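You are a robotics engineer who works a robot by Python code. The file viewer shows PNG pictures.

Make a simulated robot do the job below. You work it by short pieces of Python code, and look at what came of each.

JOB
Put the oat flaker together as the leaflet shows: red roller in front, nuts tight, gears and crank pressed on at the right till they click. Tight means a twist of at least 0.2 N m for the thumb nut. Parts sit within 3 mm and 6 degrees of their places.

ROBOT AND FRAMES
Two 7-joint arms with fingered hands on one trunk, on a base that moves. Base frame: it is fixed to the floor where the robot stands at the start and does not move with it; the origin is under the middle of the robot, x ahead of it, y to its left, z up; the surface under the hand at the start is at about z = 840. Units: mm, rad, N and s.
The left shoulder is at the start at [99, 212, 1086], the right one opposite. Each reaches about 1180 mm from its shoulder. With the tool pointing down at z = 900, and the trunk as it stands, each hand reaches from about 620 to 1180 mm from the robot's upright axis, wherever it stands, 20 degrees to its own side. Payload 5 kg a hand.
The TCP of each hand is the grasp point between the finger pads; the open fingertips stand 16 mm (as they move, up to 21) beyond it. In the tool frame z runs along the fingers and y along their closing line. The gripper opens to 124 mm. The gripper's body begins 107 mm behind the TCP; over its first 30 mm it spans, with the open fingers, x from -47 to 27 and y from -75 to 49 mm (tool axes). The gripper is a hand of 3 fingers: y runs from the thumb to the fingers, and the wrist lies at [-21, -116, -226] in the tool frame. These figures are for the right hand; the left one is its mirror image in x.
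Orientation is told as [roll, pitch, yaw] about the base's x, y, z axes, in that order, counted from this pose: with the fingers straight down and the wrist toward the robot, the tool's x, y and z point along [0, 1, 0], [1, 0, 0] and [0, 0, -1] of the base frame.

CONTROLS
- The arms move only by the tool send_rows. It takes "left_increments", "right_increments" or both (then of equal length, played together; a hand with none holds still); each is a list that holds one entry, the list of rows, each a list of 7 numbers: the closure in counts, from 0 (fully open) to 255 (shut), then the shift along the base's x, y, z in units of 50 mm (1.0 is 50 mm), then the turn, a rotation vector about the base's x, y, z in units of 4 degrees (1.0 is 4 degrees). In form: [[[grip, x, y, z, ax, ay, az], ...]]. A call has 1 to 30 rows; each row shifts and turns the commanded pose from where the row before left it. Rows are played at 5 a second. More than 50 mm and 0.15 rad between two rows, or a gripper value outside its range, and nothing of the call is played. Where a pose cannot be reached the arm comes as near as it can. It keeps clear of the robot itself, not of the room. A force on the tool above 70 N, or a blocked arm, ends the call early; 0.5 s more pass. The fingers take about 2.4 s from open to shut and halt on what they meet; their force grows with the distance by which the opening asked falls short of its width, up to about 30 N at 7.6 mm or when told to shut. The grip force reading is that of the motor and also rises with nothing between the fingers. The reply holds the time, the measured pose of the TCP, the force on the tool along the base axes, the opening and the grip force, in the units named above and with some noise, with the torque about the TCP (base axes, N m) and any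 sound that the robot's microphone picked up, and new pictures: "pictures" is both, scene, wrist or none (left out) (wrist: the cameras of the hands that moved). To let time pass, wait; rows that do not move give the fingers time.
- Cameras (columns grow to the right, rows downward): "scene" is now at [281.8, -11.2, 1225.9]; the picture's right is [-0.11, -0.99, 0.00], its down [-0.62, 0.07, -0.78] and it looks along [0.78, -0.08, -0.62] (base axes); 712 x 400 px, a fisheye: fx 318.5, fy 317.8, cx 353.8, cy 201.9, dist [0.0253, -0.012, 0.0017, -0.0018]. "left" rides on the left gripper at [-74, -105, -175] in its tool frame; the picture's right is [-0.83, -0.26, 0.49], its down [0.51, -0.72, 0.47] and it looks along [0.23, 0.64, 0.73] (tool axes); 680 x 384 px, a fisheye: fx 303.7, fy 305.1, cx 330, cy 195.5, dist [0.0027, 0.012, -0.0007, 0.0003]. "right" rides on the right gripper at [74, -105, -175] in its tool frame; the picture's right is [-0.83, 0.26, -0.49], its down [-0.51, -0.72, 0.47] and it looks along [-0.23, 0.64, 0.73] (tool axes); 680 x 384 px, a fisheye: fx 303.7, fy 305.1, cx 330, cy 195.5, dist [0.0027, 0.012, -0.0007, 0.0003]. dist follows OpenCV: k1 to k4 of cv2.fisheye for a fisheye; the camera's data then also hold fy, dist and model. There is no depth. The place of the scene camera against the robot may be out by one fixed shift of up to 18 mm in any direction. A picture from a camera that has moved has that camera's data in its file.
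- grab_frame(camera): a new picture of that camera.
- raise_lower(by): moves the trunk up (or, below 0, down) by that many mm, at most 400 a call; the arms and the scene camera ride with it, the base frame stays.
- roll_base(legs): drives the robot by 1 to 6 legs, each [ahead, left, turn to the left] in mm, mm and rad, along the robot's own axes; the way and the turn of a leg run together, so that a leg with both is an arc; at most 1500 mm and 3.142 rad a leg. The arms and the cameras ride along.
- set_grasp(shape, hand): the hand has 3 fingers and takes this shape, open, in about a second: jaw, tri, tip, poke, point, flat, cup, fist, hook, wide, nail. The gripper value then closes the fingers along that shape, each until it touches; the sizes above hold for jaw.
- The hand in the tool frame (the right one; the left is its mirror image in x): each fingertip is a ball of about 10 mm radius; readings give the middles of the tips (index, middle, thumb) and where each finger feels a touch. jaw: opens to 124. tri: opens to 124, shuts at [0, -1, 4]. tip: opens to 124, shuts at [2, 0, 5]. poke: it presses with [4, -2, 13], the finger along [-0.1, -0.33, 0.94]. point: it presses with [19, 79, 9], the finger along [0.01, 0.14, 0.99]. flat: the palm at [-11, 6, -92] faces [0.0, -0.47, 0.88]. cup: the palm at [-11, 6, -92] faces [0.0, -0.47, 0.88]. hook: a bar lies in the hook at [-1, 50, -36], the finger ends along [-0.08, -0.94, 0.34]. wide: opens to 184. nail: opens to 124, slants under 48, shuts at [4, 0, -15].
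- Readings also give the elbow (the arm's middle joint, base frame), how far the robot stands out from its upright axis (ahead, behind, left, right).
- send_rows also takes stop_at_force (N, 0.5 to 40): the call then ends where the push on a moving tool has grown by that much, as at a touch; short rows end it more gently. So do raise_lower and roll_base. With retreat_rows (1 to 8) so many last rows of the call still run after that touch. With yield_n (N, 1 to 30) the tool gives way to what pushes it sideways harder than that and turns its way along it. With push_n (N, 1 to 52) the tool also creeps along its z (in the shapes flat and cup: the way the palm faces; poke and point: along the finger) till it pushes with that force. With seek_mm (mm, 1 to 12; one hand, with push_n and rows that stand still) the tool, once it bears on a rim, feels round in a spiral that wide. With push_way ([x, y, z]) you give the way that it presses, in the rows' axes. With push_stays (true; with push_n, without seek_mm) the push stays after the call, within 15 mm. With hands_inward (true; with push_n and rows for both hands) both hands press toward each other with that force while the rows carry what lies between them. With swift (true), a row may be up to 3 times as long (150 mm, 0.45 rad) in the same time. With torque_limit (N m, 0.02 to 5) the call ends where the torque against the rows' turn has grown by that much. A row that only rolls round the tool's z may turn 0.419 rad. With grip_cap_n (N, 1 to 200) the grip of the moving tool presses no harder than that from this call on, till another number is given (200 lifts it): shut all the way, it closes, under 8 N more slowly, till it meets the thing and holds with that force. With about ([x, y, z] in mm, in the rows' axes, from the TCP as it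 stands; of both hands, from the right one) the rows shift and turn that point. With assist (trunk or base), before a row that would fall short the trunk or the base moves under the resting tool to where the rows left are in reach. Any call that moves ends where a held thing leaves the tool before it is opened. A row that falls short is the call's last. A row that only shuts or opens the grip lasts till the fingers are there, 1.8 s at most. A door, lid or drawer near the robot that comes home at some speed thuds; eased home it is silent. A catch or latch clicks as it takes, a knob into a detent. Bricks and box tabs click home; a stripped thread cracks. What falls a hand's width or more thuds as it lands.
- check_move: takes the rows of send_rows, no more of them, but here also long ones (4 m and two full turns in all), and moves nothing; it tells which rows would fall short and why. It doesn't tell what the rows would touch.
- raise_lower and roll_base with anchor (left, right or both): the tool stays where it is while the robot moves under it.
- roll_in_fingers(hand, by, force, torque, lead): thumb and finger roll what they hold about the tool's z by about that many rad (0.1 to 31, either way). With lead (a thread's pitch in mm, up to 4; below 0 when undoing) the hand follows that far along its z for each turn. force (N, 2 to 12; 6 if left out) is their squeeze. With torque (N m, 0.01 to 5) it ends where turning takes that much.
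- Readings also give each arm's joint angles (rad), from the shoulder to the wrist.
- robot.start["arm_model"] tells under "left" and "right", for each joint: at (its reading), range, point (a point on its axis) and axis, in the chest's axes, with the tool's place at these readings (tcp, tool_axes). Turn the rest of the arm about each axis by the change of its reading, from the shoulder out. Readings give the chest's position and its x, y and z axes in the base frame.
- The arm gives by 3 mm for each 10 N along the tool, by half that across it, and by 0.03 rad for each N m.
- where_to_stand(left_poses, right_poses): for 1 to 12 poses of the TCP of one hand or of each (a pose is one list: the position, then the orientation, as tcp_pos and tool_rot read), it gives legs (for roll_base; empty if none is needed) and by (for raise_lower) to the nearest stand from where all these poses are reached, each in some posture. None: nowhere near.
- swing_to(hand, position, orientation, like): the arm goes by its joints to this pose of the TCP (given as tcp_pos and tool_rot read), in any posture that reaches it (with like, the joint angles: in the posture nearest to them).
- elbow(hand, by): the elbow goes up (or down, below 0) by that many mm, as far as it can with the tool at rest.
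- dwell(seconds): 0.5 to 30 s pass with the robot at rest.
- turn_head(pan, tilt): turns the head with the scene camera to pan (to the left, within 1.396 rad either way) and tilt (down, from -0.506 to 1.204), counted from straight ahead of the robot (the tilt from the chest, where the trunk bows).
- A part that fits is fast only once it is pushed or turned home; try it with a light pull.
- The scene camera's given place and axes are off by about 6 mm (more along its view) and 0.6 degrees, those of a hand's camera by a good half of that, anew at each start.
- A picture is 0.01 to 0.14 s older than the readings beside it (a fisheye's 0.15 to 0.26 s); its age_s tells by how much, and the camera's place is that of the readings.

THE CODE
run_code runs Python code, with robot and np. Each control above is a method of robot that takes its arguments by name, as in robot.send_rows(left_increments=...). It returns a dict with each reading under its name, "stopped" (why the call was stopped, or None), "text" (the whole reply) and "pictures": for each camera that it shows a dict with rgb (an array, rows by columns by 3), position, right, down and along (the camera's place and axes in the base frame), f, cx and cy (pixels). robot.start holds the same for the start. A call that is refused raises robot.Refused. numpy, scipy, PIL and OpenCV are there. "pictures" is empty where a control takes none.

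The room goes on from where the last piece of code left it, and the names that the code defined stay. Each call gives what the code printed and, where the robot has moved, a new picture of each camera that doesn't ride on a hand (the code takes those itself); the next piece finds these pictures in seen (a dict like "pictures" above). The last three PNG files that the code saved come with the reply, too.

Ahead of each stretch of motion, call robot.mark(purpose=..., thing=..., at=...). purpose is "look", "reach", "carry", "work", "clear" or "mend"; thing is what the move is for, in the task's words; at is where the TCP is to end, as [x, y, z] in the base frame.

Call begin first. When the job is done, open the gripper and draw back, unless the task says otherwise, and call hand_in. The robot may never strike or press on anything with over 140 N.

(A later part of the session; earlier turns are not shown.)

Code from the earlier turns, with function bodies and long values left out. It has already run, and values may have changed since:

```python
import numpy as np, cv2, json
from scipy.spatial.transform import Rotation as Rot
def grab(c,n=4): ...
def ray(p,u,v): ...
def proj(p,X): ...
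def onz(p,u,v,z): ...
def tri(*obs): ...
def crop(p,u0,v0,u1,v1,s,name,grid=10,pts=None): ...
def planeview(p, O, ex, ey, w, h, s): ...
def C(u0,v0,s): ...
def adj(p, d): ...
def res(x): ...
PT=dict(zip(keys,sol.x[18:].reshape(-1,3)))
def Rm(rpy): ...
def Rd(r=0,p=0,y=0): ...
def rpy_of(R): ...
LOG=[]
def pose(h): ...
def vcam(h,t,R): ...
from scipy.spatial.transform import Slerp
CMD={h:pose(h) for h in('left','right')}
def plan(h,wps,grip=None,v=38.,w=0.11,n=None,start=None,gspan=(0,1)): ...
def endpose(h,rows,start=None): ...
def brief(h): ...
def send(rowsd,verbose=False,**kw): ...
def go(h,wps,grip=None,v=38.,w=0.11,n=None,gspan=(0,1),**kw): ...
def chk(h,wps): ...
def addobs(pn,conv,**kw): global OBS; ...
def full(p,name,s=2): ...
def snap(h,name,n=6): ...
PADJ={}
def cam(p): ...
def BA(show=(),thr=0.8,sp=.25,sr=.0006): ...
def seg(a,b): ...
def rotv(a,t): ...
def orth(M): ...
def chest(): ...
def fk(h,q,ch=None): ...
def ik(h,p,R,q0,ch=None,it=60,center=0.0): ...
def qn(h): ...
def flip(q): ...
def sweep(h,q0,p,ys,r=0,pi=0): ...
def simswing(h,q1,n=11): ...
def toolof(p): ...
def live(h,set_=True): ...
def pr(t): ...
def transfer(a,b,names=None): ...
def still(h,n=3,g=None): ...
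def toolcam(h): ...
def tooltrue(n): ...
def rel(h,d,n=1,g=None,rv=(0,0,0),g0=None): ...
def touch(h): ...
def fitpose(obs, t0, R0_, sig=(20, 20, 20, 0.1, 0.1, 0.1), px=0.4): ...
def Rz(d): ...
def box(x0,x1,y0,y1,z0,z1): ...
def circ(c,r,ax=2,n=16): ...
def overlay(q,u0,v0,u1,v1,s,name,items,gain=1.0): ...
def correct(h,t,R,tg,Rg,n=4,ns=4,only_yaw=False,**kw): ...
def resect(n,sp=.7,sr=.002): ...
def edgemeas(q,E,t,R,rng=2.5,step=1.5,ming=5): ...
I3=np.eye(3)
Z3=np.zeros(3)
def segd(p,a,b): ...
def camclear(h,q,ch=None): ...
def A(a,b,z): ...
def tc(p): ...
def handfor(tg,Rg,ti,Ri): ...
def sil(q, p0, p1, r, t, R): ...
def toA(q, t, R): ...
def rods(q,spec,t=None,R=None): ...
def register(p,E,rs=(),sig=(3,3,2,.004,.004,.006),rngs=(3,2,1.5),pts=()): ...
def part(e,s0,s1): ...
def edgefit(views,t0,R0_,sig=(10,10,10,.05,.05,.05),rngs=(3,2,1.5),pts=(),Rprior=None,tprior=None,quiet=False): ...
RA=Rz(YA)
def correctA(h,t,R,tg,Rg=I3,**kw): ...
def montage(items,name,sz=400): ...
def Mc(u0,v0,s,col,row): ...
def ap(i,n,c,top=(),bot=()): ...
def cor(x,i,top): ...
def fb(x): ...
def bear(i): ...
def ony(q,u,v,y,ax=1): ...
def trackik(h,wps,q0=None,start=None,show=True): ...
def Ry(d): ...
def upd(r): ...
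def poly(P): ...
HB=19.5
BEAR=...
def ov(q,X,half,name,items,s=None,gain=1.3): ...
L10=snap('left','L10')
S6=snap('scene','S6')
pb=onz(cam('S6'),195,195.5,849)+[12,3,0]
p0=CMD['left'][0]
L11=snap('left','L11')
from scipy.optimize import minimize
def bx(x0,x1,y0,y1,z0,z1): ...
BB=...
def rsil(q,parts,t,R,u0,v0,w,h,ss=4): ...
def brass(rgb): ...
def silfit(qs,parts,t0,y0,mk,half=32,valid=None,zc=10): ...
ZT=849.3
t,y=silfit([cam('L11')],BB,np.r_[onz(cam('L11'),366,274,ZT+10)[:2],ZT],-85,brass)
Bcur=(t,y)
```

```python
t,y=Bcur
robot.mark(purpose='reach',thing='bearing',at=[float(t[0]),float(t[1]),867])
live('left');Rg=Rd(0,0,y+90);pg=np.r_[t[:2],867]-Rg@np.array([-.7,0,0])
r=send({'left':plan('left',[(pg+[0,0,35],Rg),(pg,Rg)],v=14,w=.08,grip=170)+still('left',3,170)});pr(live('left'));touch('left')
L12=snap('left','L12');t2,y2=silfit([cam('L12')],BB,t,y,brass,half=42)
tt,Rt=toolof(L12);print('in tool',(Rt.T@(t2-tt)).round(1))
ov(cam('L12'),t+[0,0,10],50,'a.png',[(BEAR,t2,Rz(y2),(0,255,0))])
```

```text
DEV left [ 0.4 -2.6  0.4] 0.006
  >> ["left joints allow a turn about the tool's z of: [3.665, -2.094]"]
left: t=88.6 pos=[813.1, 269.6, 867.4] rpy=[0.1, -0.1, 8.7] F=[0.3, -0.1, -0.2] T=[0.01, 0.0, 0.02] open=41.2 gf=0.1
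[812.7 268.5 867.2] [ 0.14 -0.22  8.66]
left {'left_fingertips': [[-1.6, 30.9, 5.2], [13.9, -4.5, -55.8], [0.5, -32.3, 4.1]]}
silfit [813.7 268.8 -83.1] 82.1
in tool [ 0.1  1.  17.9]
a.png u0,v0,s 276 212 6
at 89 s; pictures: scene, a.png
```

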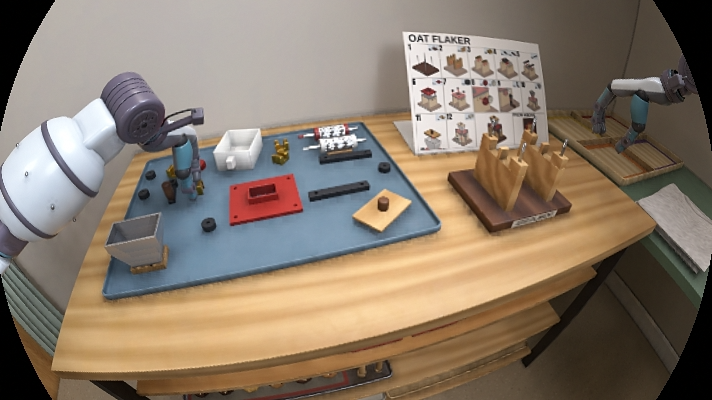

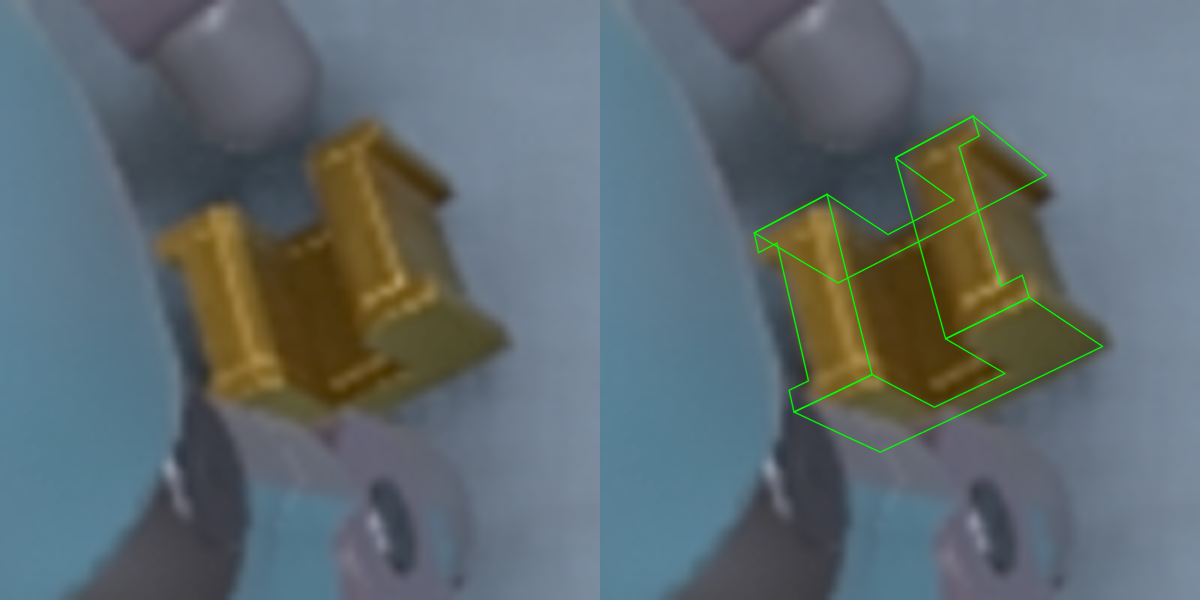

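```python
r=send({'left':still('left',1,255)+still('left',2,255)},grip_cap_n=14);touch('left')
L13=snap('left','L13')
tb=np.array([-.5,0,17.9]);Rb_=np.diag([1.,-1,-1])
ov(tc(L13),tb-[0,0,10],50,'a.png',[(BEAR,tb,Rb_,(0,255,0))])
```

```text
>> ["left joints allow a turn about the tool's z of: [3.665, -2.094]"]
left: t=90.7 pos=[813.0, 269.6, 867.3] rpy=[0.1, -0.1, 8.7] F=[0.1, -0.5, -0.5] T=[0.01, -0.02, 0.02] open=15.7 gf=8.0
left {'left_fingertips': [[-4.5, 15.5, 4.9], [12.6, -4.0, -68.3], [-0.1, -16.3, 1.8]], 'left_touch': [[-1.7, 14.5, 6.6], None, [0.2, -10.2, 2.3]]}
a.png u0,v0,s 281 211 6
at 91 s; pictures: scene, a.png
```

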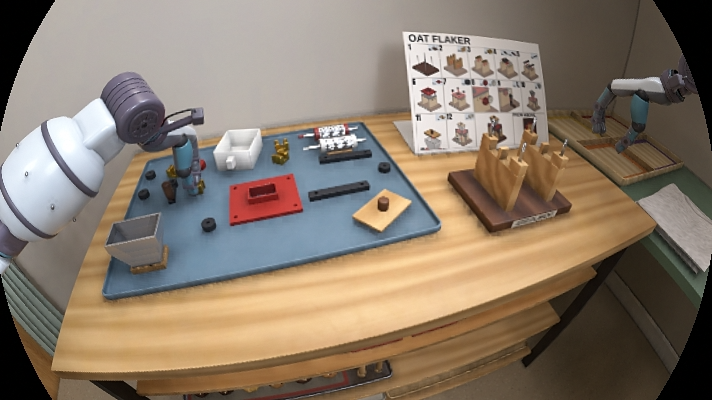

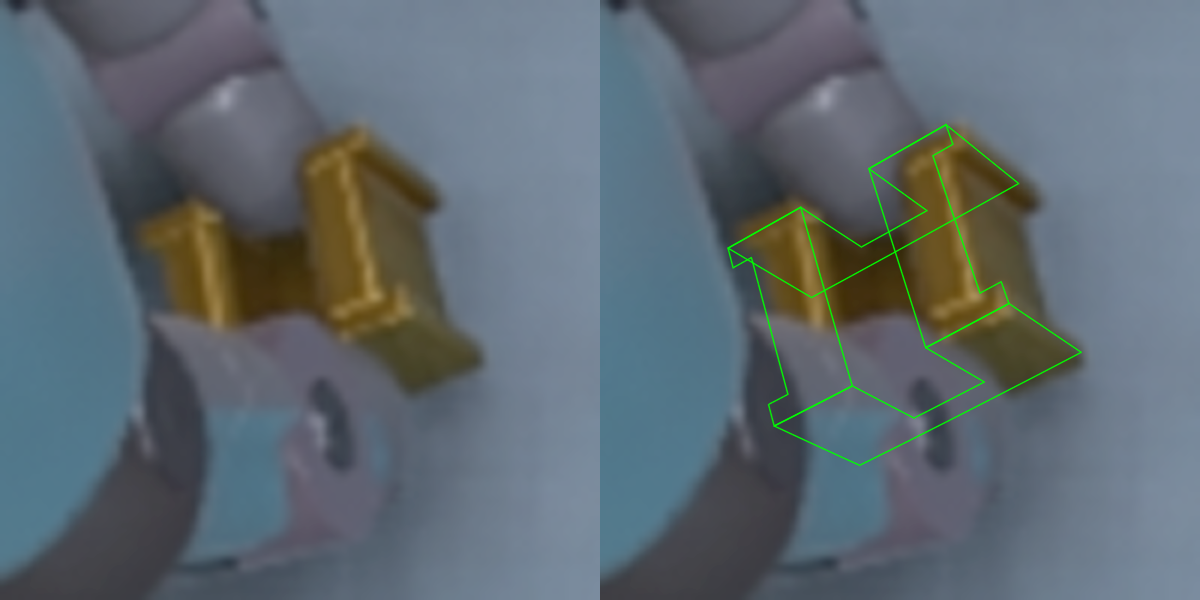

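```python
c=C(281,211,6);q=tc(L13)
ob=[(q,(16,-12.5,HB),c(141,232)),(q,(-16,-12.5,HB),c(362,125)),(q,(-16,-12.5,0),c(442,195)),(q,(-16,12.5,HB),c(410,310)),(q,(-16,12.5,0),c(484,360))]
ti,Ri=fitpose(ob,tb,Rb_,sig=(3,3,.7,.03,.03,.15))
HW=99.
tl=handfor(A(18.9,-55.7,HW+5),RA,ti,Ri@I3);pr(tl)
tl=(tl[0],Rd(0,0,np.degrees(rpy_of(tl[1])[2])))
robot.mark(purpose='carry',thing='bearing into the right wall, back slot',at=tl[0].round().tolist())
p0=CMD['left'][0]
r=send({'left':plan('left',[(p0+[0,-3,55],None),([790,60,1020],Rd(0,0,-25)),([750,-300,1040],Rd(0,0,-75)),(tl[0]+[0,8,28],tl[1]),tl],v=40,w=.11)+still('left',4)});pr(live('left',False));touch('left')
L14=snap('left','L14');R12=snap('right','R12');full(L14,'a.png');crop(R12,120,40,260,220,6,'b.png')
```

```text
fit t [-1.6 -0.6 17.9] eul [-177.53   -0.32    4.44] sd [0.3 0.5 0.6] [0.87 0.75 0.52] res [0.2, 0.2, 0.4, 0.1, -0.6, -0.9, -0.1, -0.1, 0.1, 0.6]
[ 756.7 -433.9  987.6] [  0.13  -2.49 -77.19]
  >> ["left joints allow a turn about the tool's z of: [0.524, -1.396]"]
left: t=96.3 pos=[757.3, -433.2, 988.1] rpy=[-0.1, 0.2, -76.9] F=[0.3, 0.4, -1.0] T=[-0.02, 0.02, -0.01] open=14.0 gf=14.5
[ 757.7 -433.9  990.4] [ 3.000e-02  1.300e-01 -7.689e+01]
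left {'left_fingertips': [[-4.1, 14.5, 4.7], [13.1, -2.7, -71.8], [0.2, -16.3, 2.8]], 'left_touch': [[-1.6, 15.1, 5.1], None, [0.1, -8.9, 2.6]]}
at 96 s; pictures: scene, a.png, b.png
```

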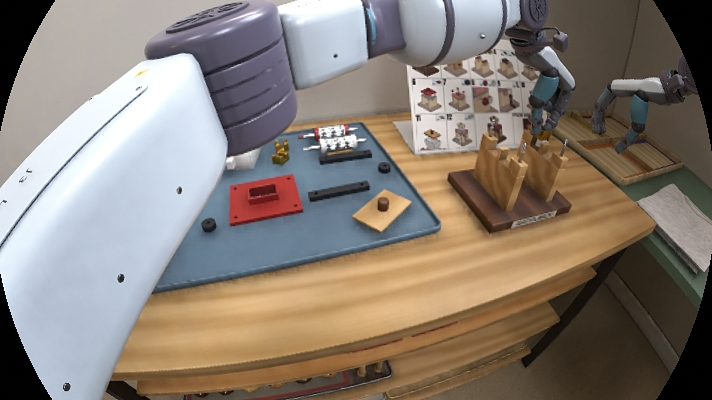

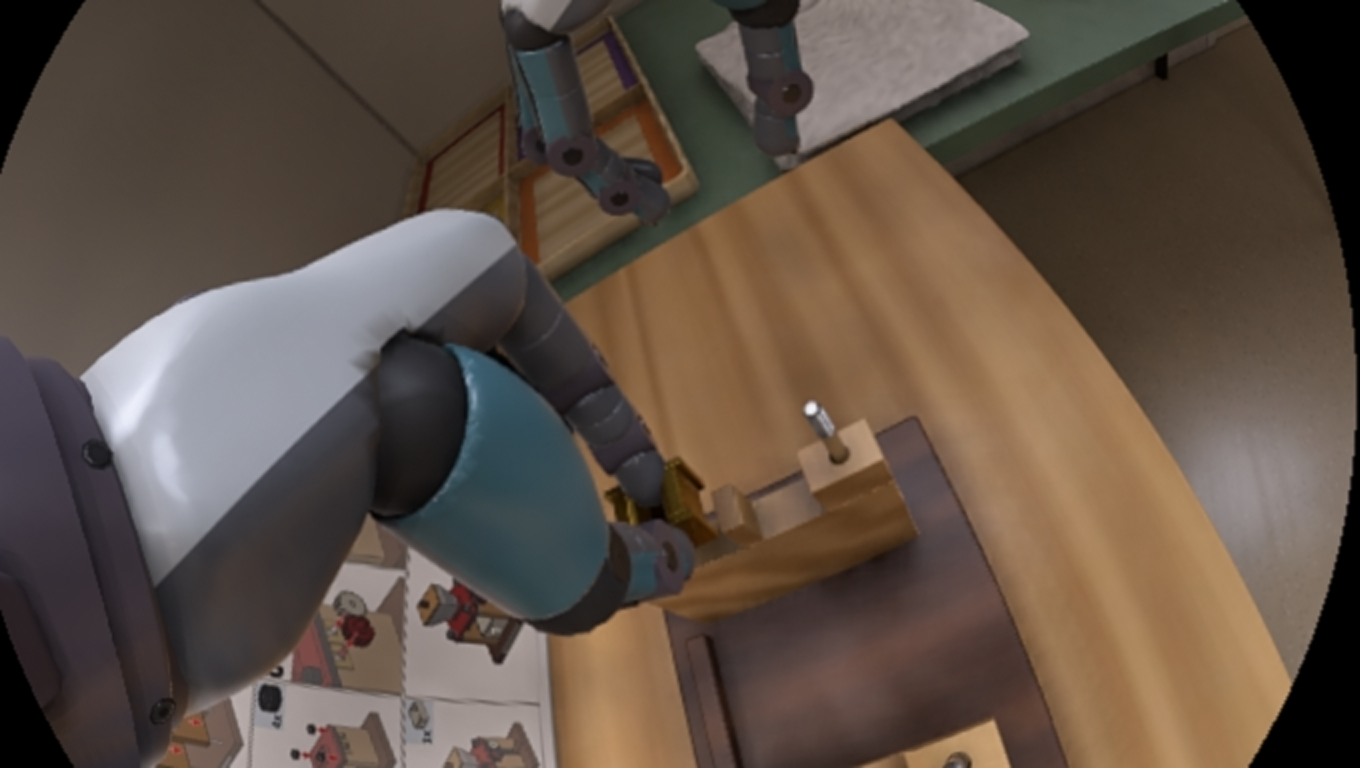

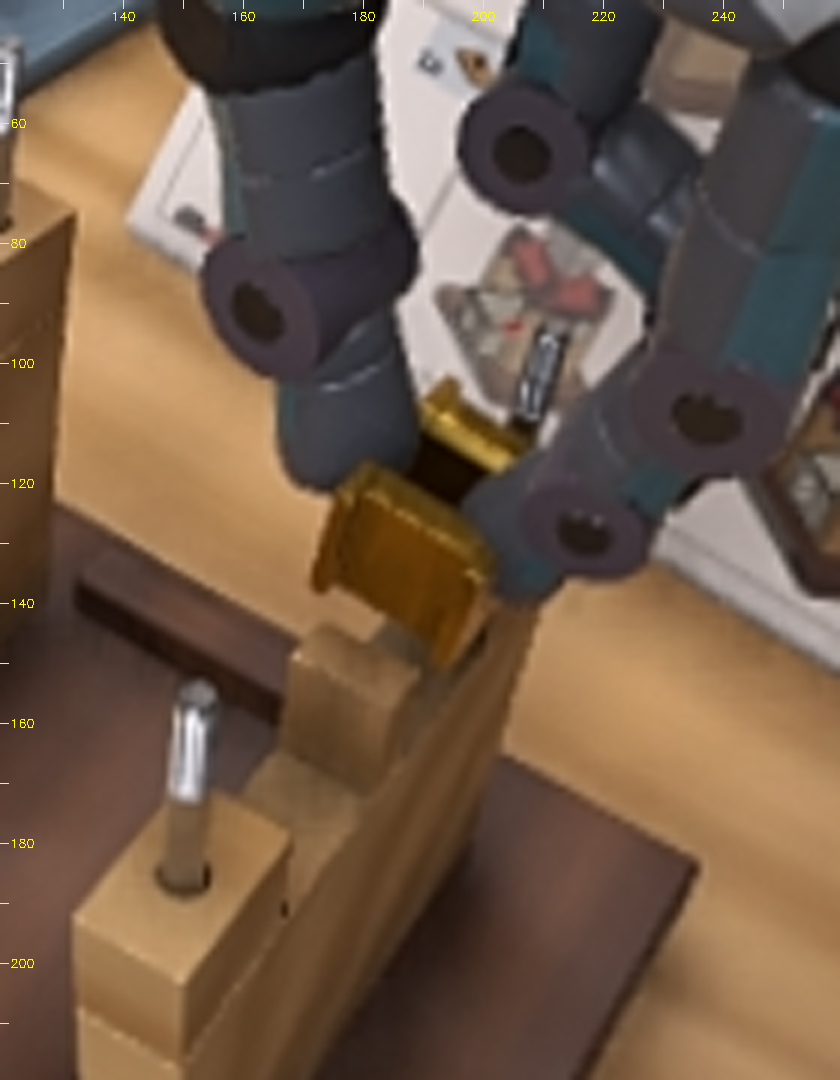

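```python
def rect(a0,a1,b0,b1,z):return poly([(a0,b0,z),(a1,b0,z),(a1,b1,z),(a0,b1,z)])
WT=rect(-60,-31.8,-9,9,98)+rect(-3.8,3.8,-9,9,98)+rect(31.8,60,-9,9,98)
WM=WT+[((a,b,98),(a,b,75.5)) for a in(-31.8,-3.8,3.8,31.8) for b in(-9,9)]+[((a,b,98),(a,b,0)) for a in(-60,60) for b in(-9,9)]+[((-60,b,0),(60,b,0)) for b in(-9,9)]+[((-60,b,75.5),(60,b,75.5)) for b in(-9,9)]
def shr(E,k=.12):return [part(e,k,1-k) for e in E]
EWR=shr(rect(-60,-31.8,-9,9,98)+rect(-3.8,3.8,-9,9,98)+[((-60,9,98),(-60,9,0)),((-60,-9,98),(-60,-9,0)),((-60,-9,0),(-60,9,0)),((60,-9,90),(60,-9,20)),((-60,-9,0),(60,-9,0)),((-3.8,9,98),(-3.8,9,76))])
EWL=shr(rect(-60,-31.8,-9,9,98)+rect(-3.8,3.8,-9,9,98)+[((-60,9,98),(-60,9,0)),((-60,9,0),(60,9,0)),((-31.8,9,75.5),(-3.8,9,75.5))])
def regwall(p,E,side,rngs=(4,2,1.5),base=None):
    q=cam(p) if base is None else base
    t,R=edgefit([(q,E)],A(.5,56*side,.5),RA,sig=(3,3,1.5,.004,.004,.01),rngs=rngs);return toA(q,t,R)
PADJ['R12']=PADJ['R8']
qR=regwall('R12',EWR,-1);qL=regwall('L14',EWL,-1)
cRr=ov(qR,[18,0,108],42,'a.png',[(WM,Z3,I3,(0,255,255))],s=7,gain=1.5)
cLl=ov(qL,[5,0,105],50,'b.png',[(WM,Z3,I3,(0,255,255))],s=6,gain=1.7)
```

```text
efit t [ 736.8 -437.8  867.1] eul [-0.08  0.05  8.54] sd [0.55 0.36 0.95] [0.14 0.17 0.16] n 209 med 0.12
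efit t [ 737.9 -439.6  867.7] eul [ 0.29 -0.1   8.34] sd [0.34 0.43 0.98] [0.17 0.2  0.28] n 183 med 0.17
a.png u0,v0,s 148 89 7
b.png u0,v0,s 304 203 6
at 96 s; pictures: a.png, b.png
```

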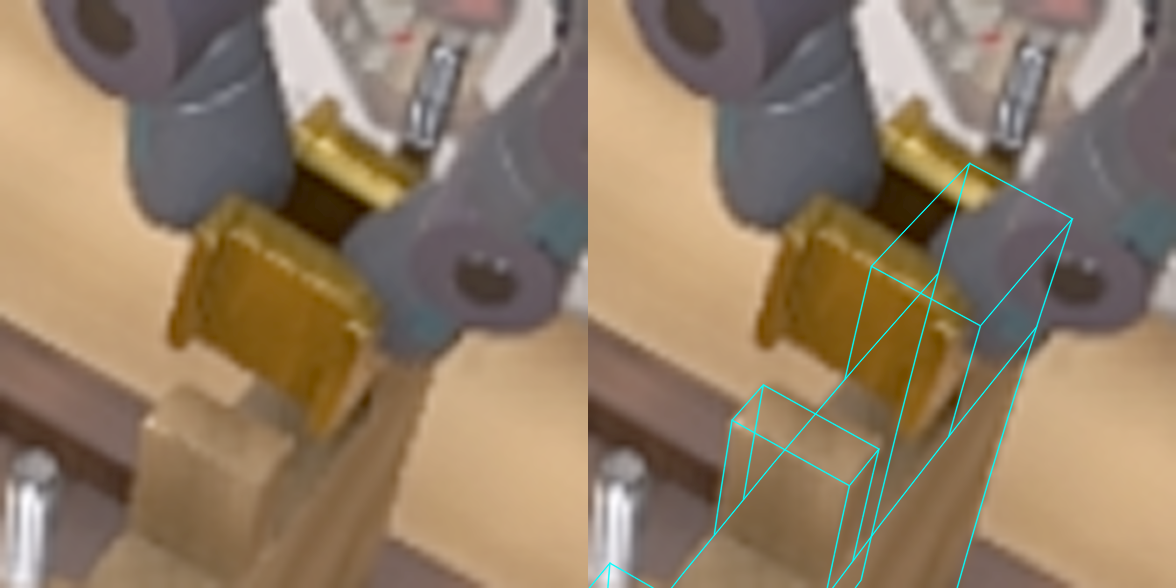

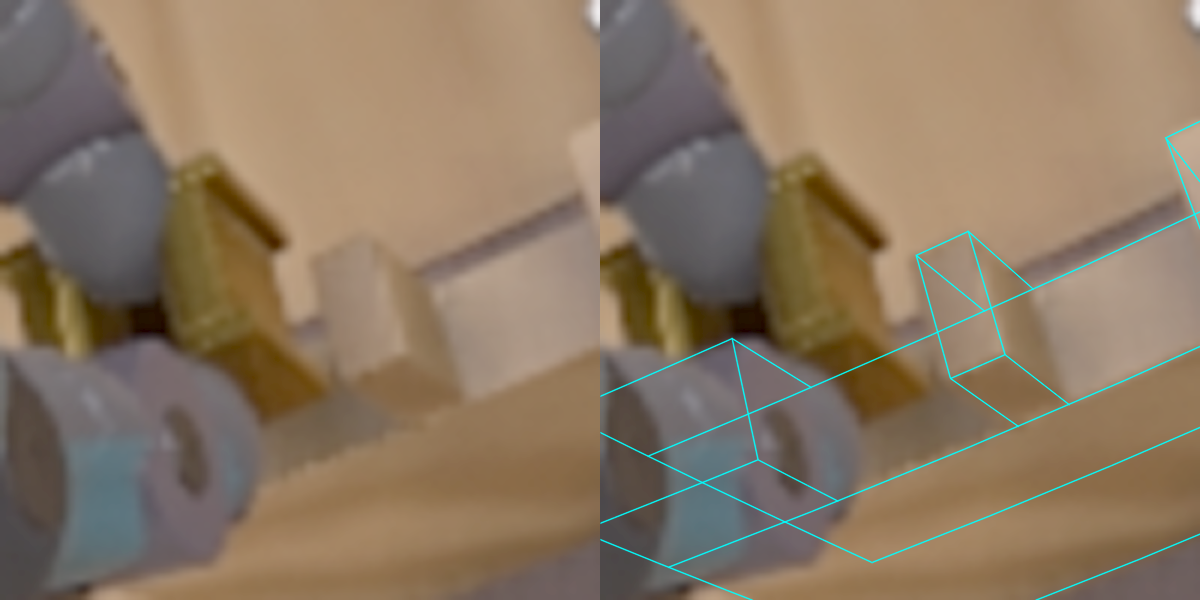

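```python
def bobs(qR,cR_,qL,cL_,r,l):
    mr=[(-16,12.5,HB),(-16,12.5,0),(-16,-12.5,HB),(-16,-12.5,0),(16,12.5,HB)];ml=[(-16,-12.5,HB),(-16,-12.5,0),(-16,12.5,HB),(-16,12.5,0),(16,-12.5,HB)]
    return [(qR,m,cR_(*p)) for m,p in zip(mr,r) if p]+[(qL,m,cL_(*p)) for m,p in zip(ml,l) if p]
ob=bobs(qR,cRr,qL,cLl,[(198,226),(166,340),(372,333),(327,440),(322,98)],[(212,151),(289,240),(248,337),(331,392)])
t,R=fitpose(ob,np.array([18,0,103.]),I3,sig=(5,5,3,.1,.1,.1))
ov(qR,[18,0,108],42,'a.png',[(WT,Z3,I3,(0,255,255)),(BEAR,t,R,(0,255,0))],s=7,gain=1.5);ov(qL,[5,0,105],50,'b.png',[(WT,Z3,I3,(0,255,255)),(BEAR,t,R,(0,255,0))],s=6,gain=1.7)
```

```text
fit t [ 21.3   0.4 102. ] eul [5.5  1.19 1.62] sd [0.3 0.3 0.4] [0.83 0.77 0.66] res [0.3, 0.5, -0.3, -0.4, -0.5, 0.0, -0.3, -0.5, 0.3, 0.6, -0.3, 1.6, -0.3, -1.7, 0.5, -0.8, -0.2, 0.3]
a.png u0,v0,s 148 89 7
b.png u0,v0,s 304 203 6
at 96 s; pictures: a.png, b.png
```

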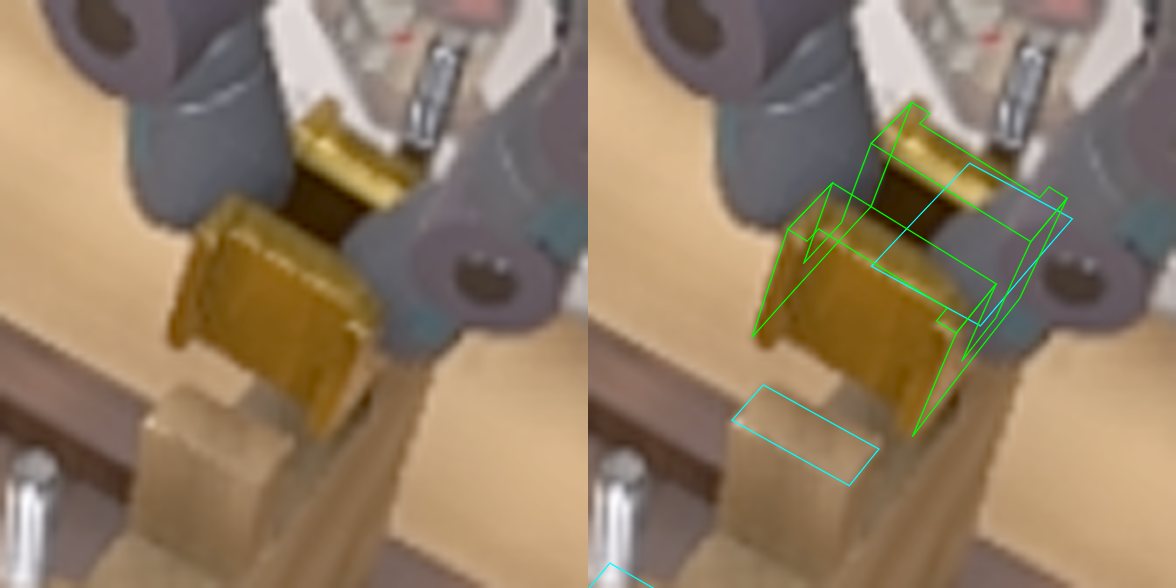

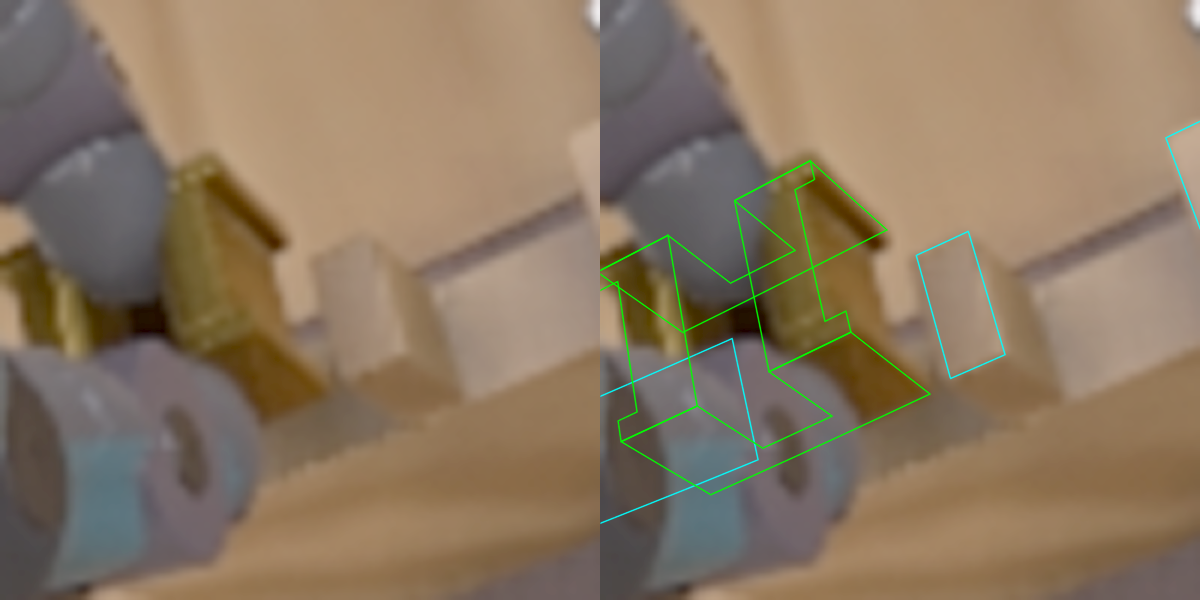

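```python
def sync(h):
    a=live(h,False);b=pose(h);return (a[0]+b[0])/2,Slerp([0,1],Rot.from_matrix([a[1],b[1]]))(.5).as_matrix()
def corr(h,t,R,tg,Rg=I3,n=3,ns=3,frac=1.,**kw):
    # t,R and tg,Rg in axes of the assembly (any origin); piv: the thing's origin relative to the TCP is taken from ti
    p,Q=CMD[h];dR=Rot.from_rotvec(frac*Rot.from_matrix(RA@Rg@R.T@RA.T).as_rotvec()).as_matrix();o=Q@TI[h]
    p2=p+o+RA@(np.array(tg,float)-t)-dR@o;print('move',(p2-p).round(1),np.degrees(Rot.from_matrix(dR).as_rotvec()).round(2))
    return send({h:plan(h,[(p2,dR@Q)],n=n)+still(h,ns)},**kw)
TI={'left':ti}
r=corr('left',t,R,[17.8,0,99.7],frac=.9)
L15=snap('left','L15');R13=snap('right','R13');PADJ['R13']=PADJ['R8']
qR=regwall('R13',EWR,-1);qL=regwall('L15',EWL,-1);t=np.array([17.8,0,99.7])
cRr=ov(qR,[18,0,108],42,'a.png',[(WT,Z3,I3,(0,255,255)),(BEAR,t,I3,(0,255,0))],s=7,gain=1.5);cLl=ov(qL,[5,0,105],50,'b.png',[(WT,Z3,I3,(0,255,255)),(BEAR,t,I3,(0,255,0))],s=6,gain=1.7)
```

```text
move [-4.   0.5 -2.3] [-4.72 -1.85 -1.4 ]
  >> ["left joints allow a turn about the tool's z of: [0.698, -1.745]"]
left: t=97.8 pos=[753.5, -432.8, 986.7] rpy=[0.6, -4.4, -78.4] F=[0.0, -0.7, -0.6] T=[-0.01, 0.03, 0.02] open=14.0 gf=14.5
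efit t [ 735.7 -438.2  867.8] eul [-0.05  0.04  8.42] sd [0.55 0.37 0.96] [0.14 0.17 0.17] n 203 med 0.11
efit t [ 736.2 -437.3  868.2] eul [ 0.35 -0.13  8.36] sd [0.29 0.47 0.93] [0.17 0.19 0.3 ] n 178 med 0.18
a.png u0,v0,s 148 90 7
b.png u0,v0,s 298 204 6
at 98 s; pictures: scene, a.png, b.png
```

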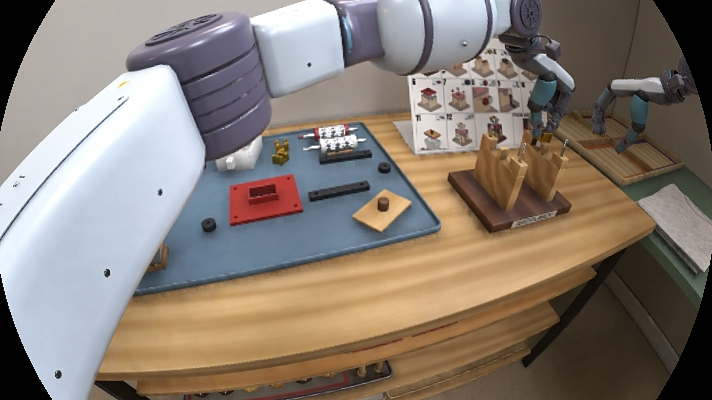

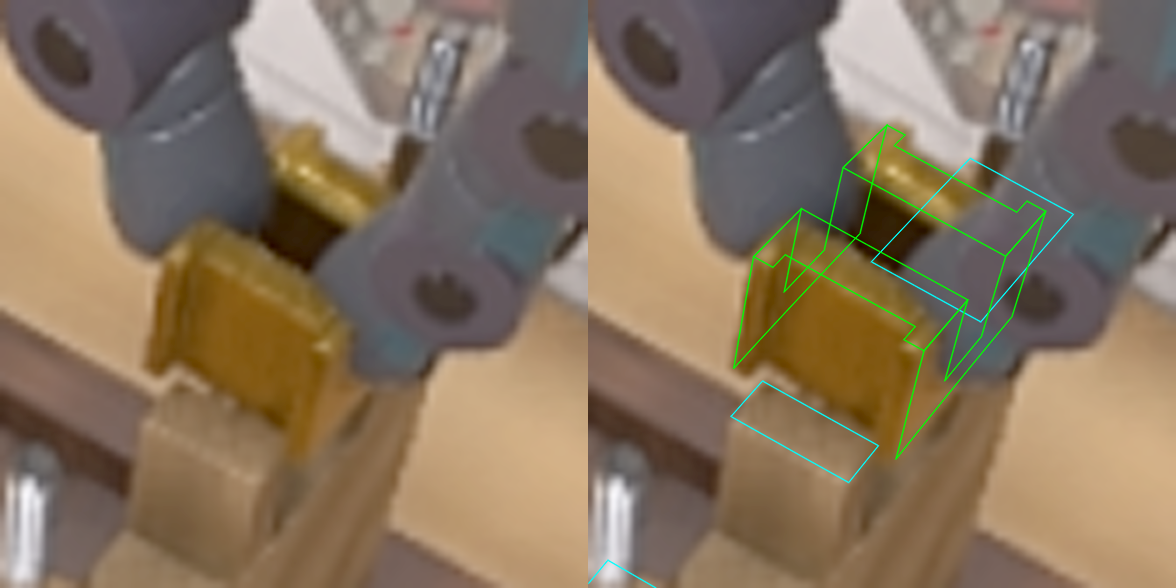

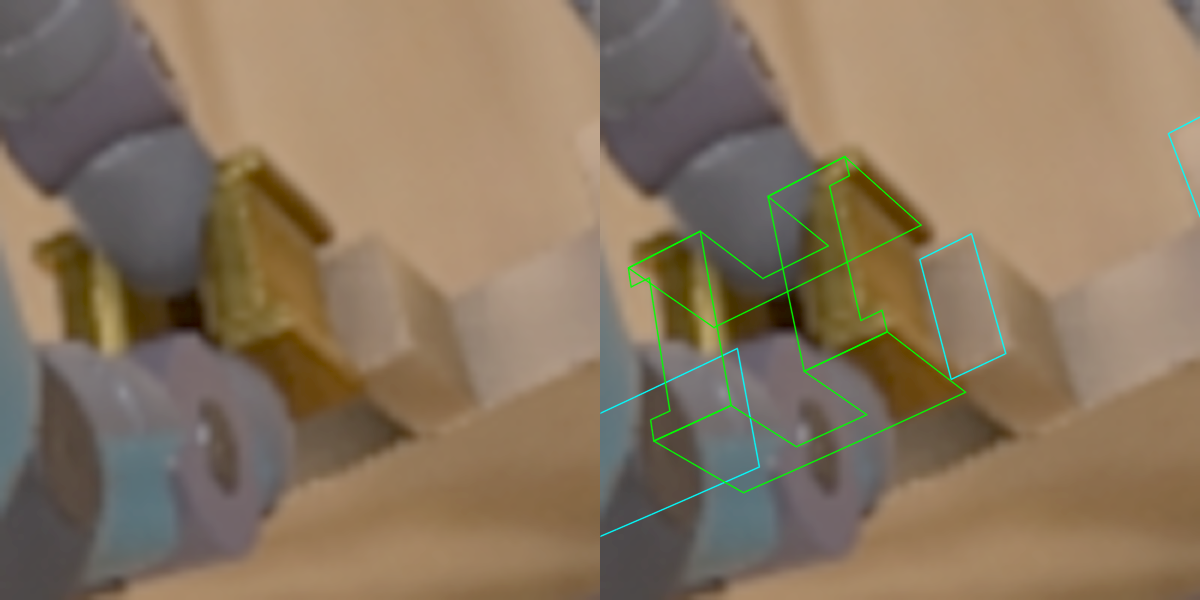

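```python
ob=bobs(qR,cRr,qL,cLl,[(168,254),(144,368),(338,350),(303,463),(308,120)],[(256,146),(333,234),(284,330),(364,388),(34,247)])
t,R=fitpose(ob,np.array([18,0,100.]),I3,sig=(5,5,3,.1,.1,.1))
```

```text
fit t [ 17.1  -0.5 100.5] eul [ 1.26 -0.66 -2.7 ] sd [0.2 0.3 0.3] [0.87 0.69 0.52] res [-0.2, -0.1, 0.1, -0.7, -0.9, 1.0, -0.2, -0.1, 0.3, 0.7, -0.3, 0.4, -0.7, -2.2, 0.3, -0.7, -0.1, 0.4, -0.1, 0.4]
at 98 s; pictures: none, as the robot has not moved
```

```python
r=corr('left',t,R,[17.8,0,99.7],n=2,ns=1,frac=.85)
robot.mark(purpose='work',thing='bearing down into its slot',at=(CMD['left'][0]-[0,0,24]).round().tolist())
r=send({'left':rel('left',[0,0,-6],3)+rel('left',[0,0,-20],6)},stop_at_force=4)
```

```text
move [ 0.7  1.  -0.9] [-1.13  0.43  2.29]
  >> ["left joints allow a turn about the tool's z of: [0.698, -1.745]"]
left: t=98.5 pos=[754.6, -432.9, 985.6] rpy=[0.1, -5.8, -76.0] F=[-0.3, 0.8, -0.7] T=[-0.01, 0.01, 0.01] open=13.3 gf=13.9
  >> ["left joints allow a turn about the tool's z of: [0.698, -1.745]", "stopped in row 9 (left hand): the force on the tool changed by as much as was asked; the commanded pose now lies on the row's line, as far along as the tool got"]
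STOPPED stopped in row 9 (left hand): the force on the tool changed by as much as was asked; the commanded pose now lies on the row's line, as far along as the tool got
left: t=100.9 pos=[753.8, -432.5, 964.4] rpy=[0.1, -5.8, -76.0] F=[-0.2, 0.9, -0.4] T=[0.02, 0.03, 0.03] open=12.9 gf=13.6
at 101 s; pictures: scene
```

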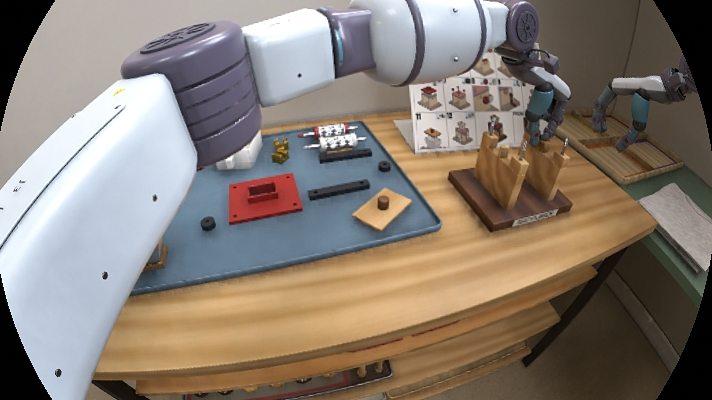

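```python
R14=snap('right','R14');PADJ['R14']=PADJ['R8'];qR=regwall('R14',EWR,-1)
ov(qR,[18,0,95],42,'a.png',[(WT,Z3,I3,(0,255,255)),(BEAR,np.array([17.8,0,78]),I3,(0,255,0))],s=7,gain=1.5)
```

```text
efit t [ 735.6 -438.1  867.3] eul [-0.07  0.07  8.36] sd [0.56 0.37 0.96] [0.14 0.17 0.19] n 207 med 0.14
a.png u0,v0,s 146 100 7
at 101 s; pictures: a.png
```

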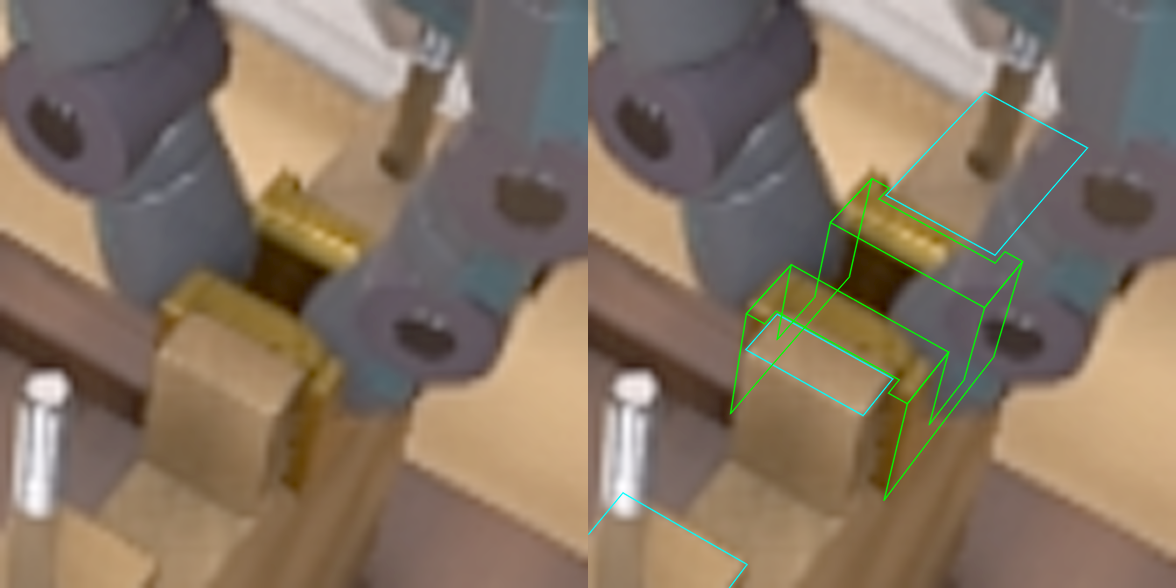

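```python
def leave_to(h,g,up,wps,thing_old,thing_new,at,v=40,w=.12,ns=4,g2=None):
    robot.mark(purpose='clear',thing=thing_old,at=(CMD[h][0]+[0,0,up]).round().tolist())
    r=send({h:still(h,1,g)})
    robot.mark(purpose='reach',thing=thing_new,at=[round(float(a)) for a in at])
    rows=plan(h,[(CMD[h][0]+[0,0,up],None)]+wps,v=v,w=w,grip=g2,gspan=(.4,.8))
    return send({h:rows+still(h,ns,rows[-1][0])})
CMD['left']=sync('left');b=bear(2)[0]
r=leave_to('left',170,62,[([770,-280,1045],Rd(0,0,-50)),([870,0,1000],Rd(0,0,30)),([b[0],b[1],935],Rd(0,0,59.7))],'bearing','bearing',[b[0],b[1],867])
L16=snap('left','L16');full(L16,'a.png');R15=snap('right','R15');crop(R15,120,80,240,220,6,'b.png')
t,y=silfit([cam('L16')],BB,np.r_[b[:2],ZT],-30.3,brass,half=28);ov(cam('L16'),t+[0,0,10],40,'c.png',[(BEAR,t,Rz(y),(0,255,0))])
```

```text
>> ["left joints allow a turn about the tool's z of: [0.698, -1.745]"]
left: t=102.6 pos=[753.3, -432.2, 964.7] rpy=[0.2, -6.0, -76.0] F=[-1.2, 0.3, 0.6] T=[-0.03, -0.08, -0.02] open=44.7 gf=0.0
  >> ["left joints allow a turn about the tool's z of: [3.491, -1.222]"]
left: t=108.4 pos=[908.7, 93.1, 936.1] rpy=[-0.1, -0.1, 59.5] F=[0.1, 0.4, 0.5] T=[0.0, 0.01, 0.0] open=43.4 gf=0.0
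silfit [908.4  91.1 -30.1] 14.9
c.png u0,v0,s 328 245 7
at 108 s; pictures: scene, a.png, b.png, c.png
```

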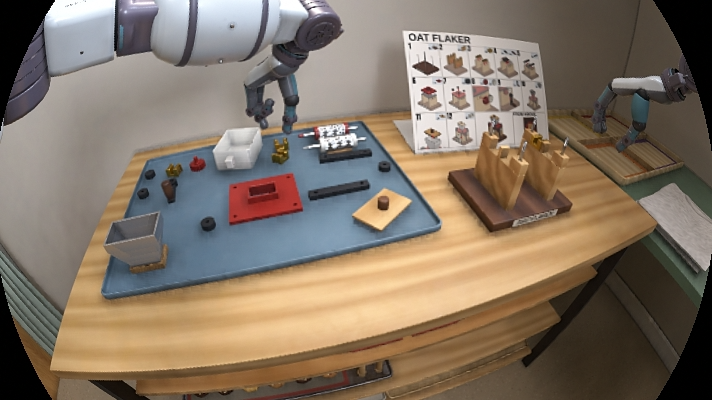

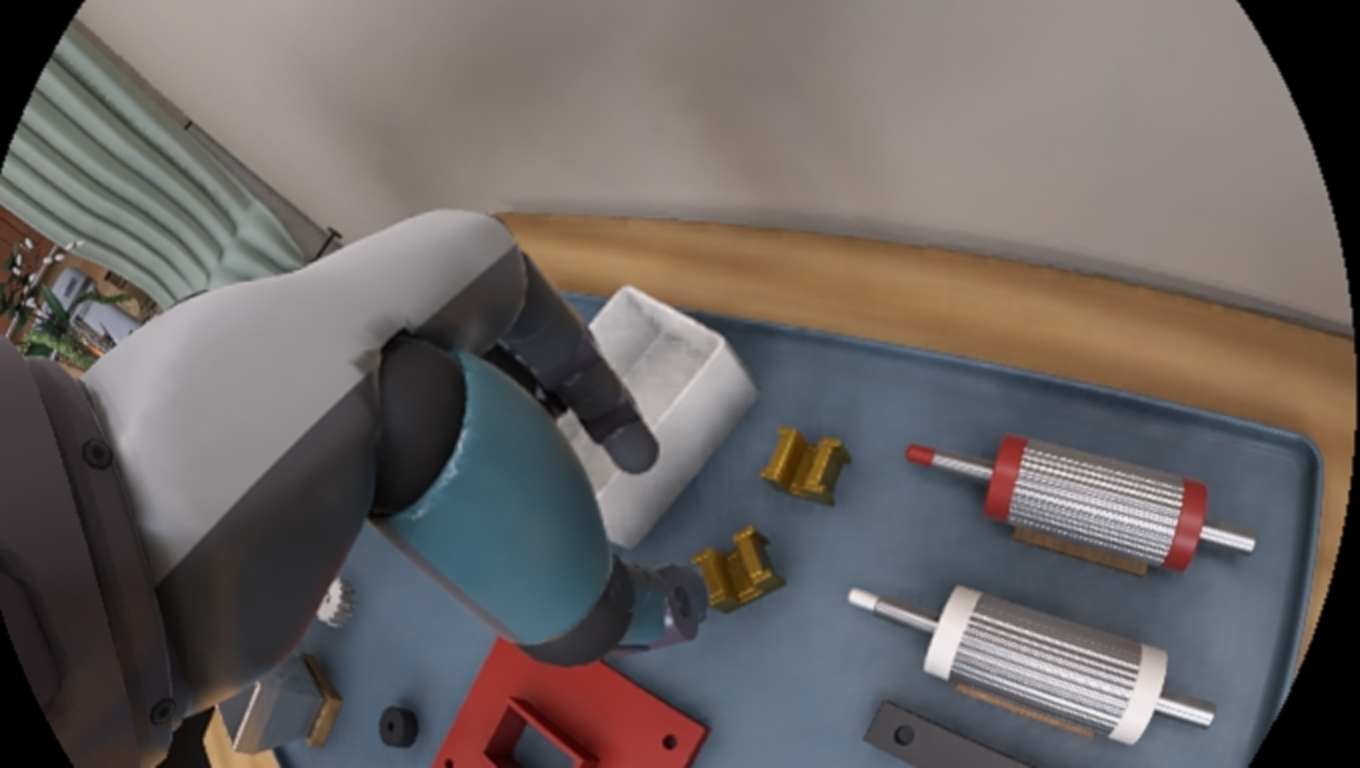

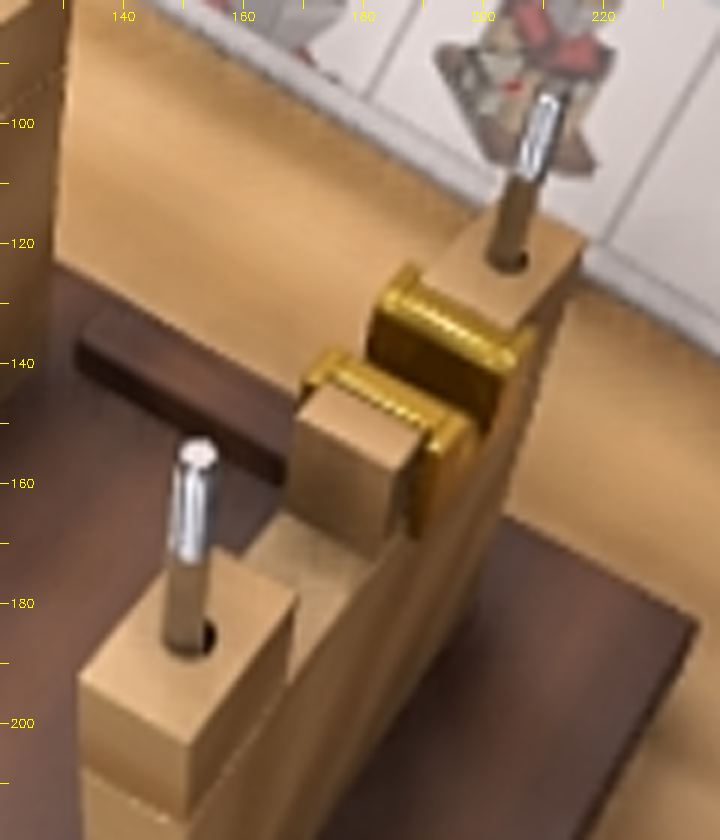

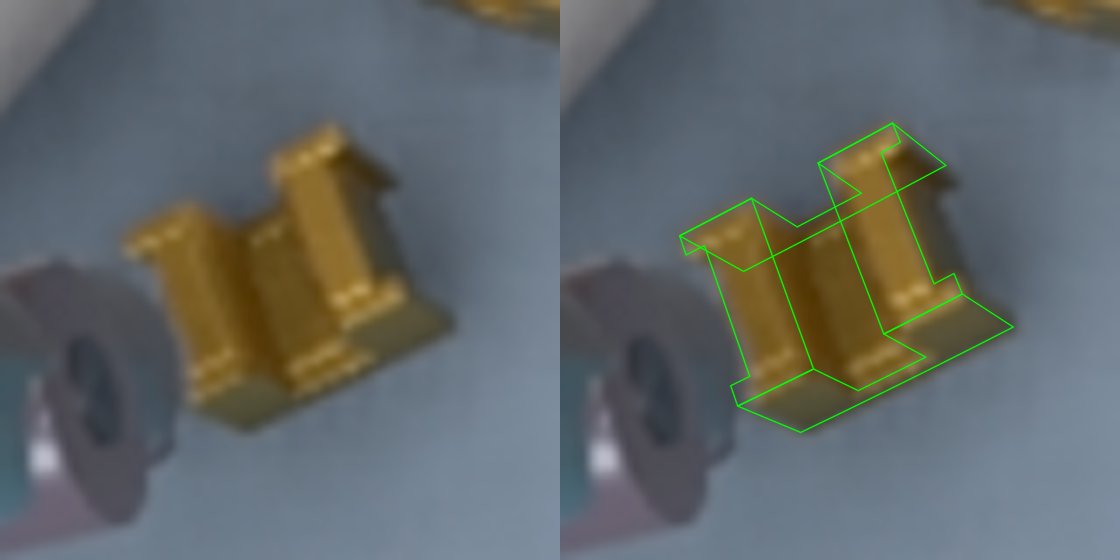

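```python
def relto(pic,X,h):
    # a map point seen in this picture -> commanded frame
    tt,Rt=toolof(pic);return CMD[h][0]+(np.array(X)-tt)
def pickbear(pic,t,y,yaw,g=185,fs=None):
    h='left';Rg=Rd(0,0,yaw);pg=relto(pic,t,h)-Rg@np.array([-1.5,0,0]);pg[2]=(pg[2]+ZT+CMD[h][0][2]-pose(h)[0][2])/2+17.7
    print('goal',pg.round(1))
    kw={} if fs is None else dict(stop_at_force=fs)
    r=send({h:plan(h,[(pg+[0,0,30],Rg),(pg,Rg)],v=14,w=.08,grip=g,gspan=(0,.5))+still(h,2,g)},**kw);return r
r=pickbear(L16,t,y,59.8,fs=5);touch('left')
L17=snap('left','L17');tb=np.array([-1.5,0,17.7]);ov(tc(L17),tb-[0,0,10],50,'a.png',[(BEAR,tb,Rb_,(0,255,0))])
```

```text
goal [906.5  90.4 866.2]
DEV left [ 1.5  2.7 -0. ] 0.005
  >> ["left joints allow a turn about the tool's z of: [3.665, -1.396]"]
left: t=111.8 pos=[908.0, 93.1, 866.2] rpy=[0.1, -0.1, 59.5] F=[-0.2, 0.1, -0.1] T=[0.03, 0.04, -0.04] open=32.9 gf=0.1
left {'left_fingertips': [[-0.6, 25.9, 5.7], [13.4, -4.1, -56.9], [0.3, -28.2, 4.2]]}
a.png u0,v0,s 282 210 6
at 112 s; pictures: scene, a.png
```

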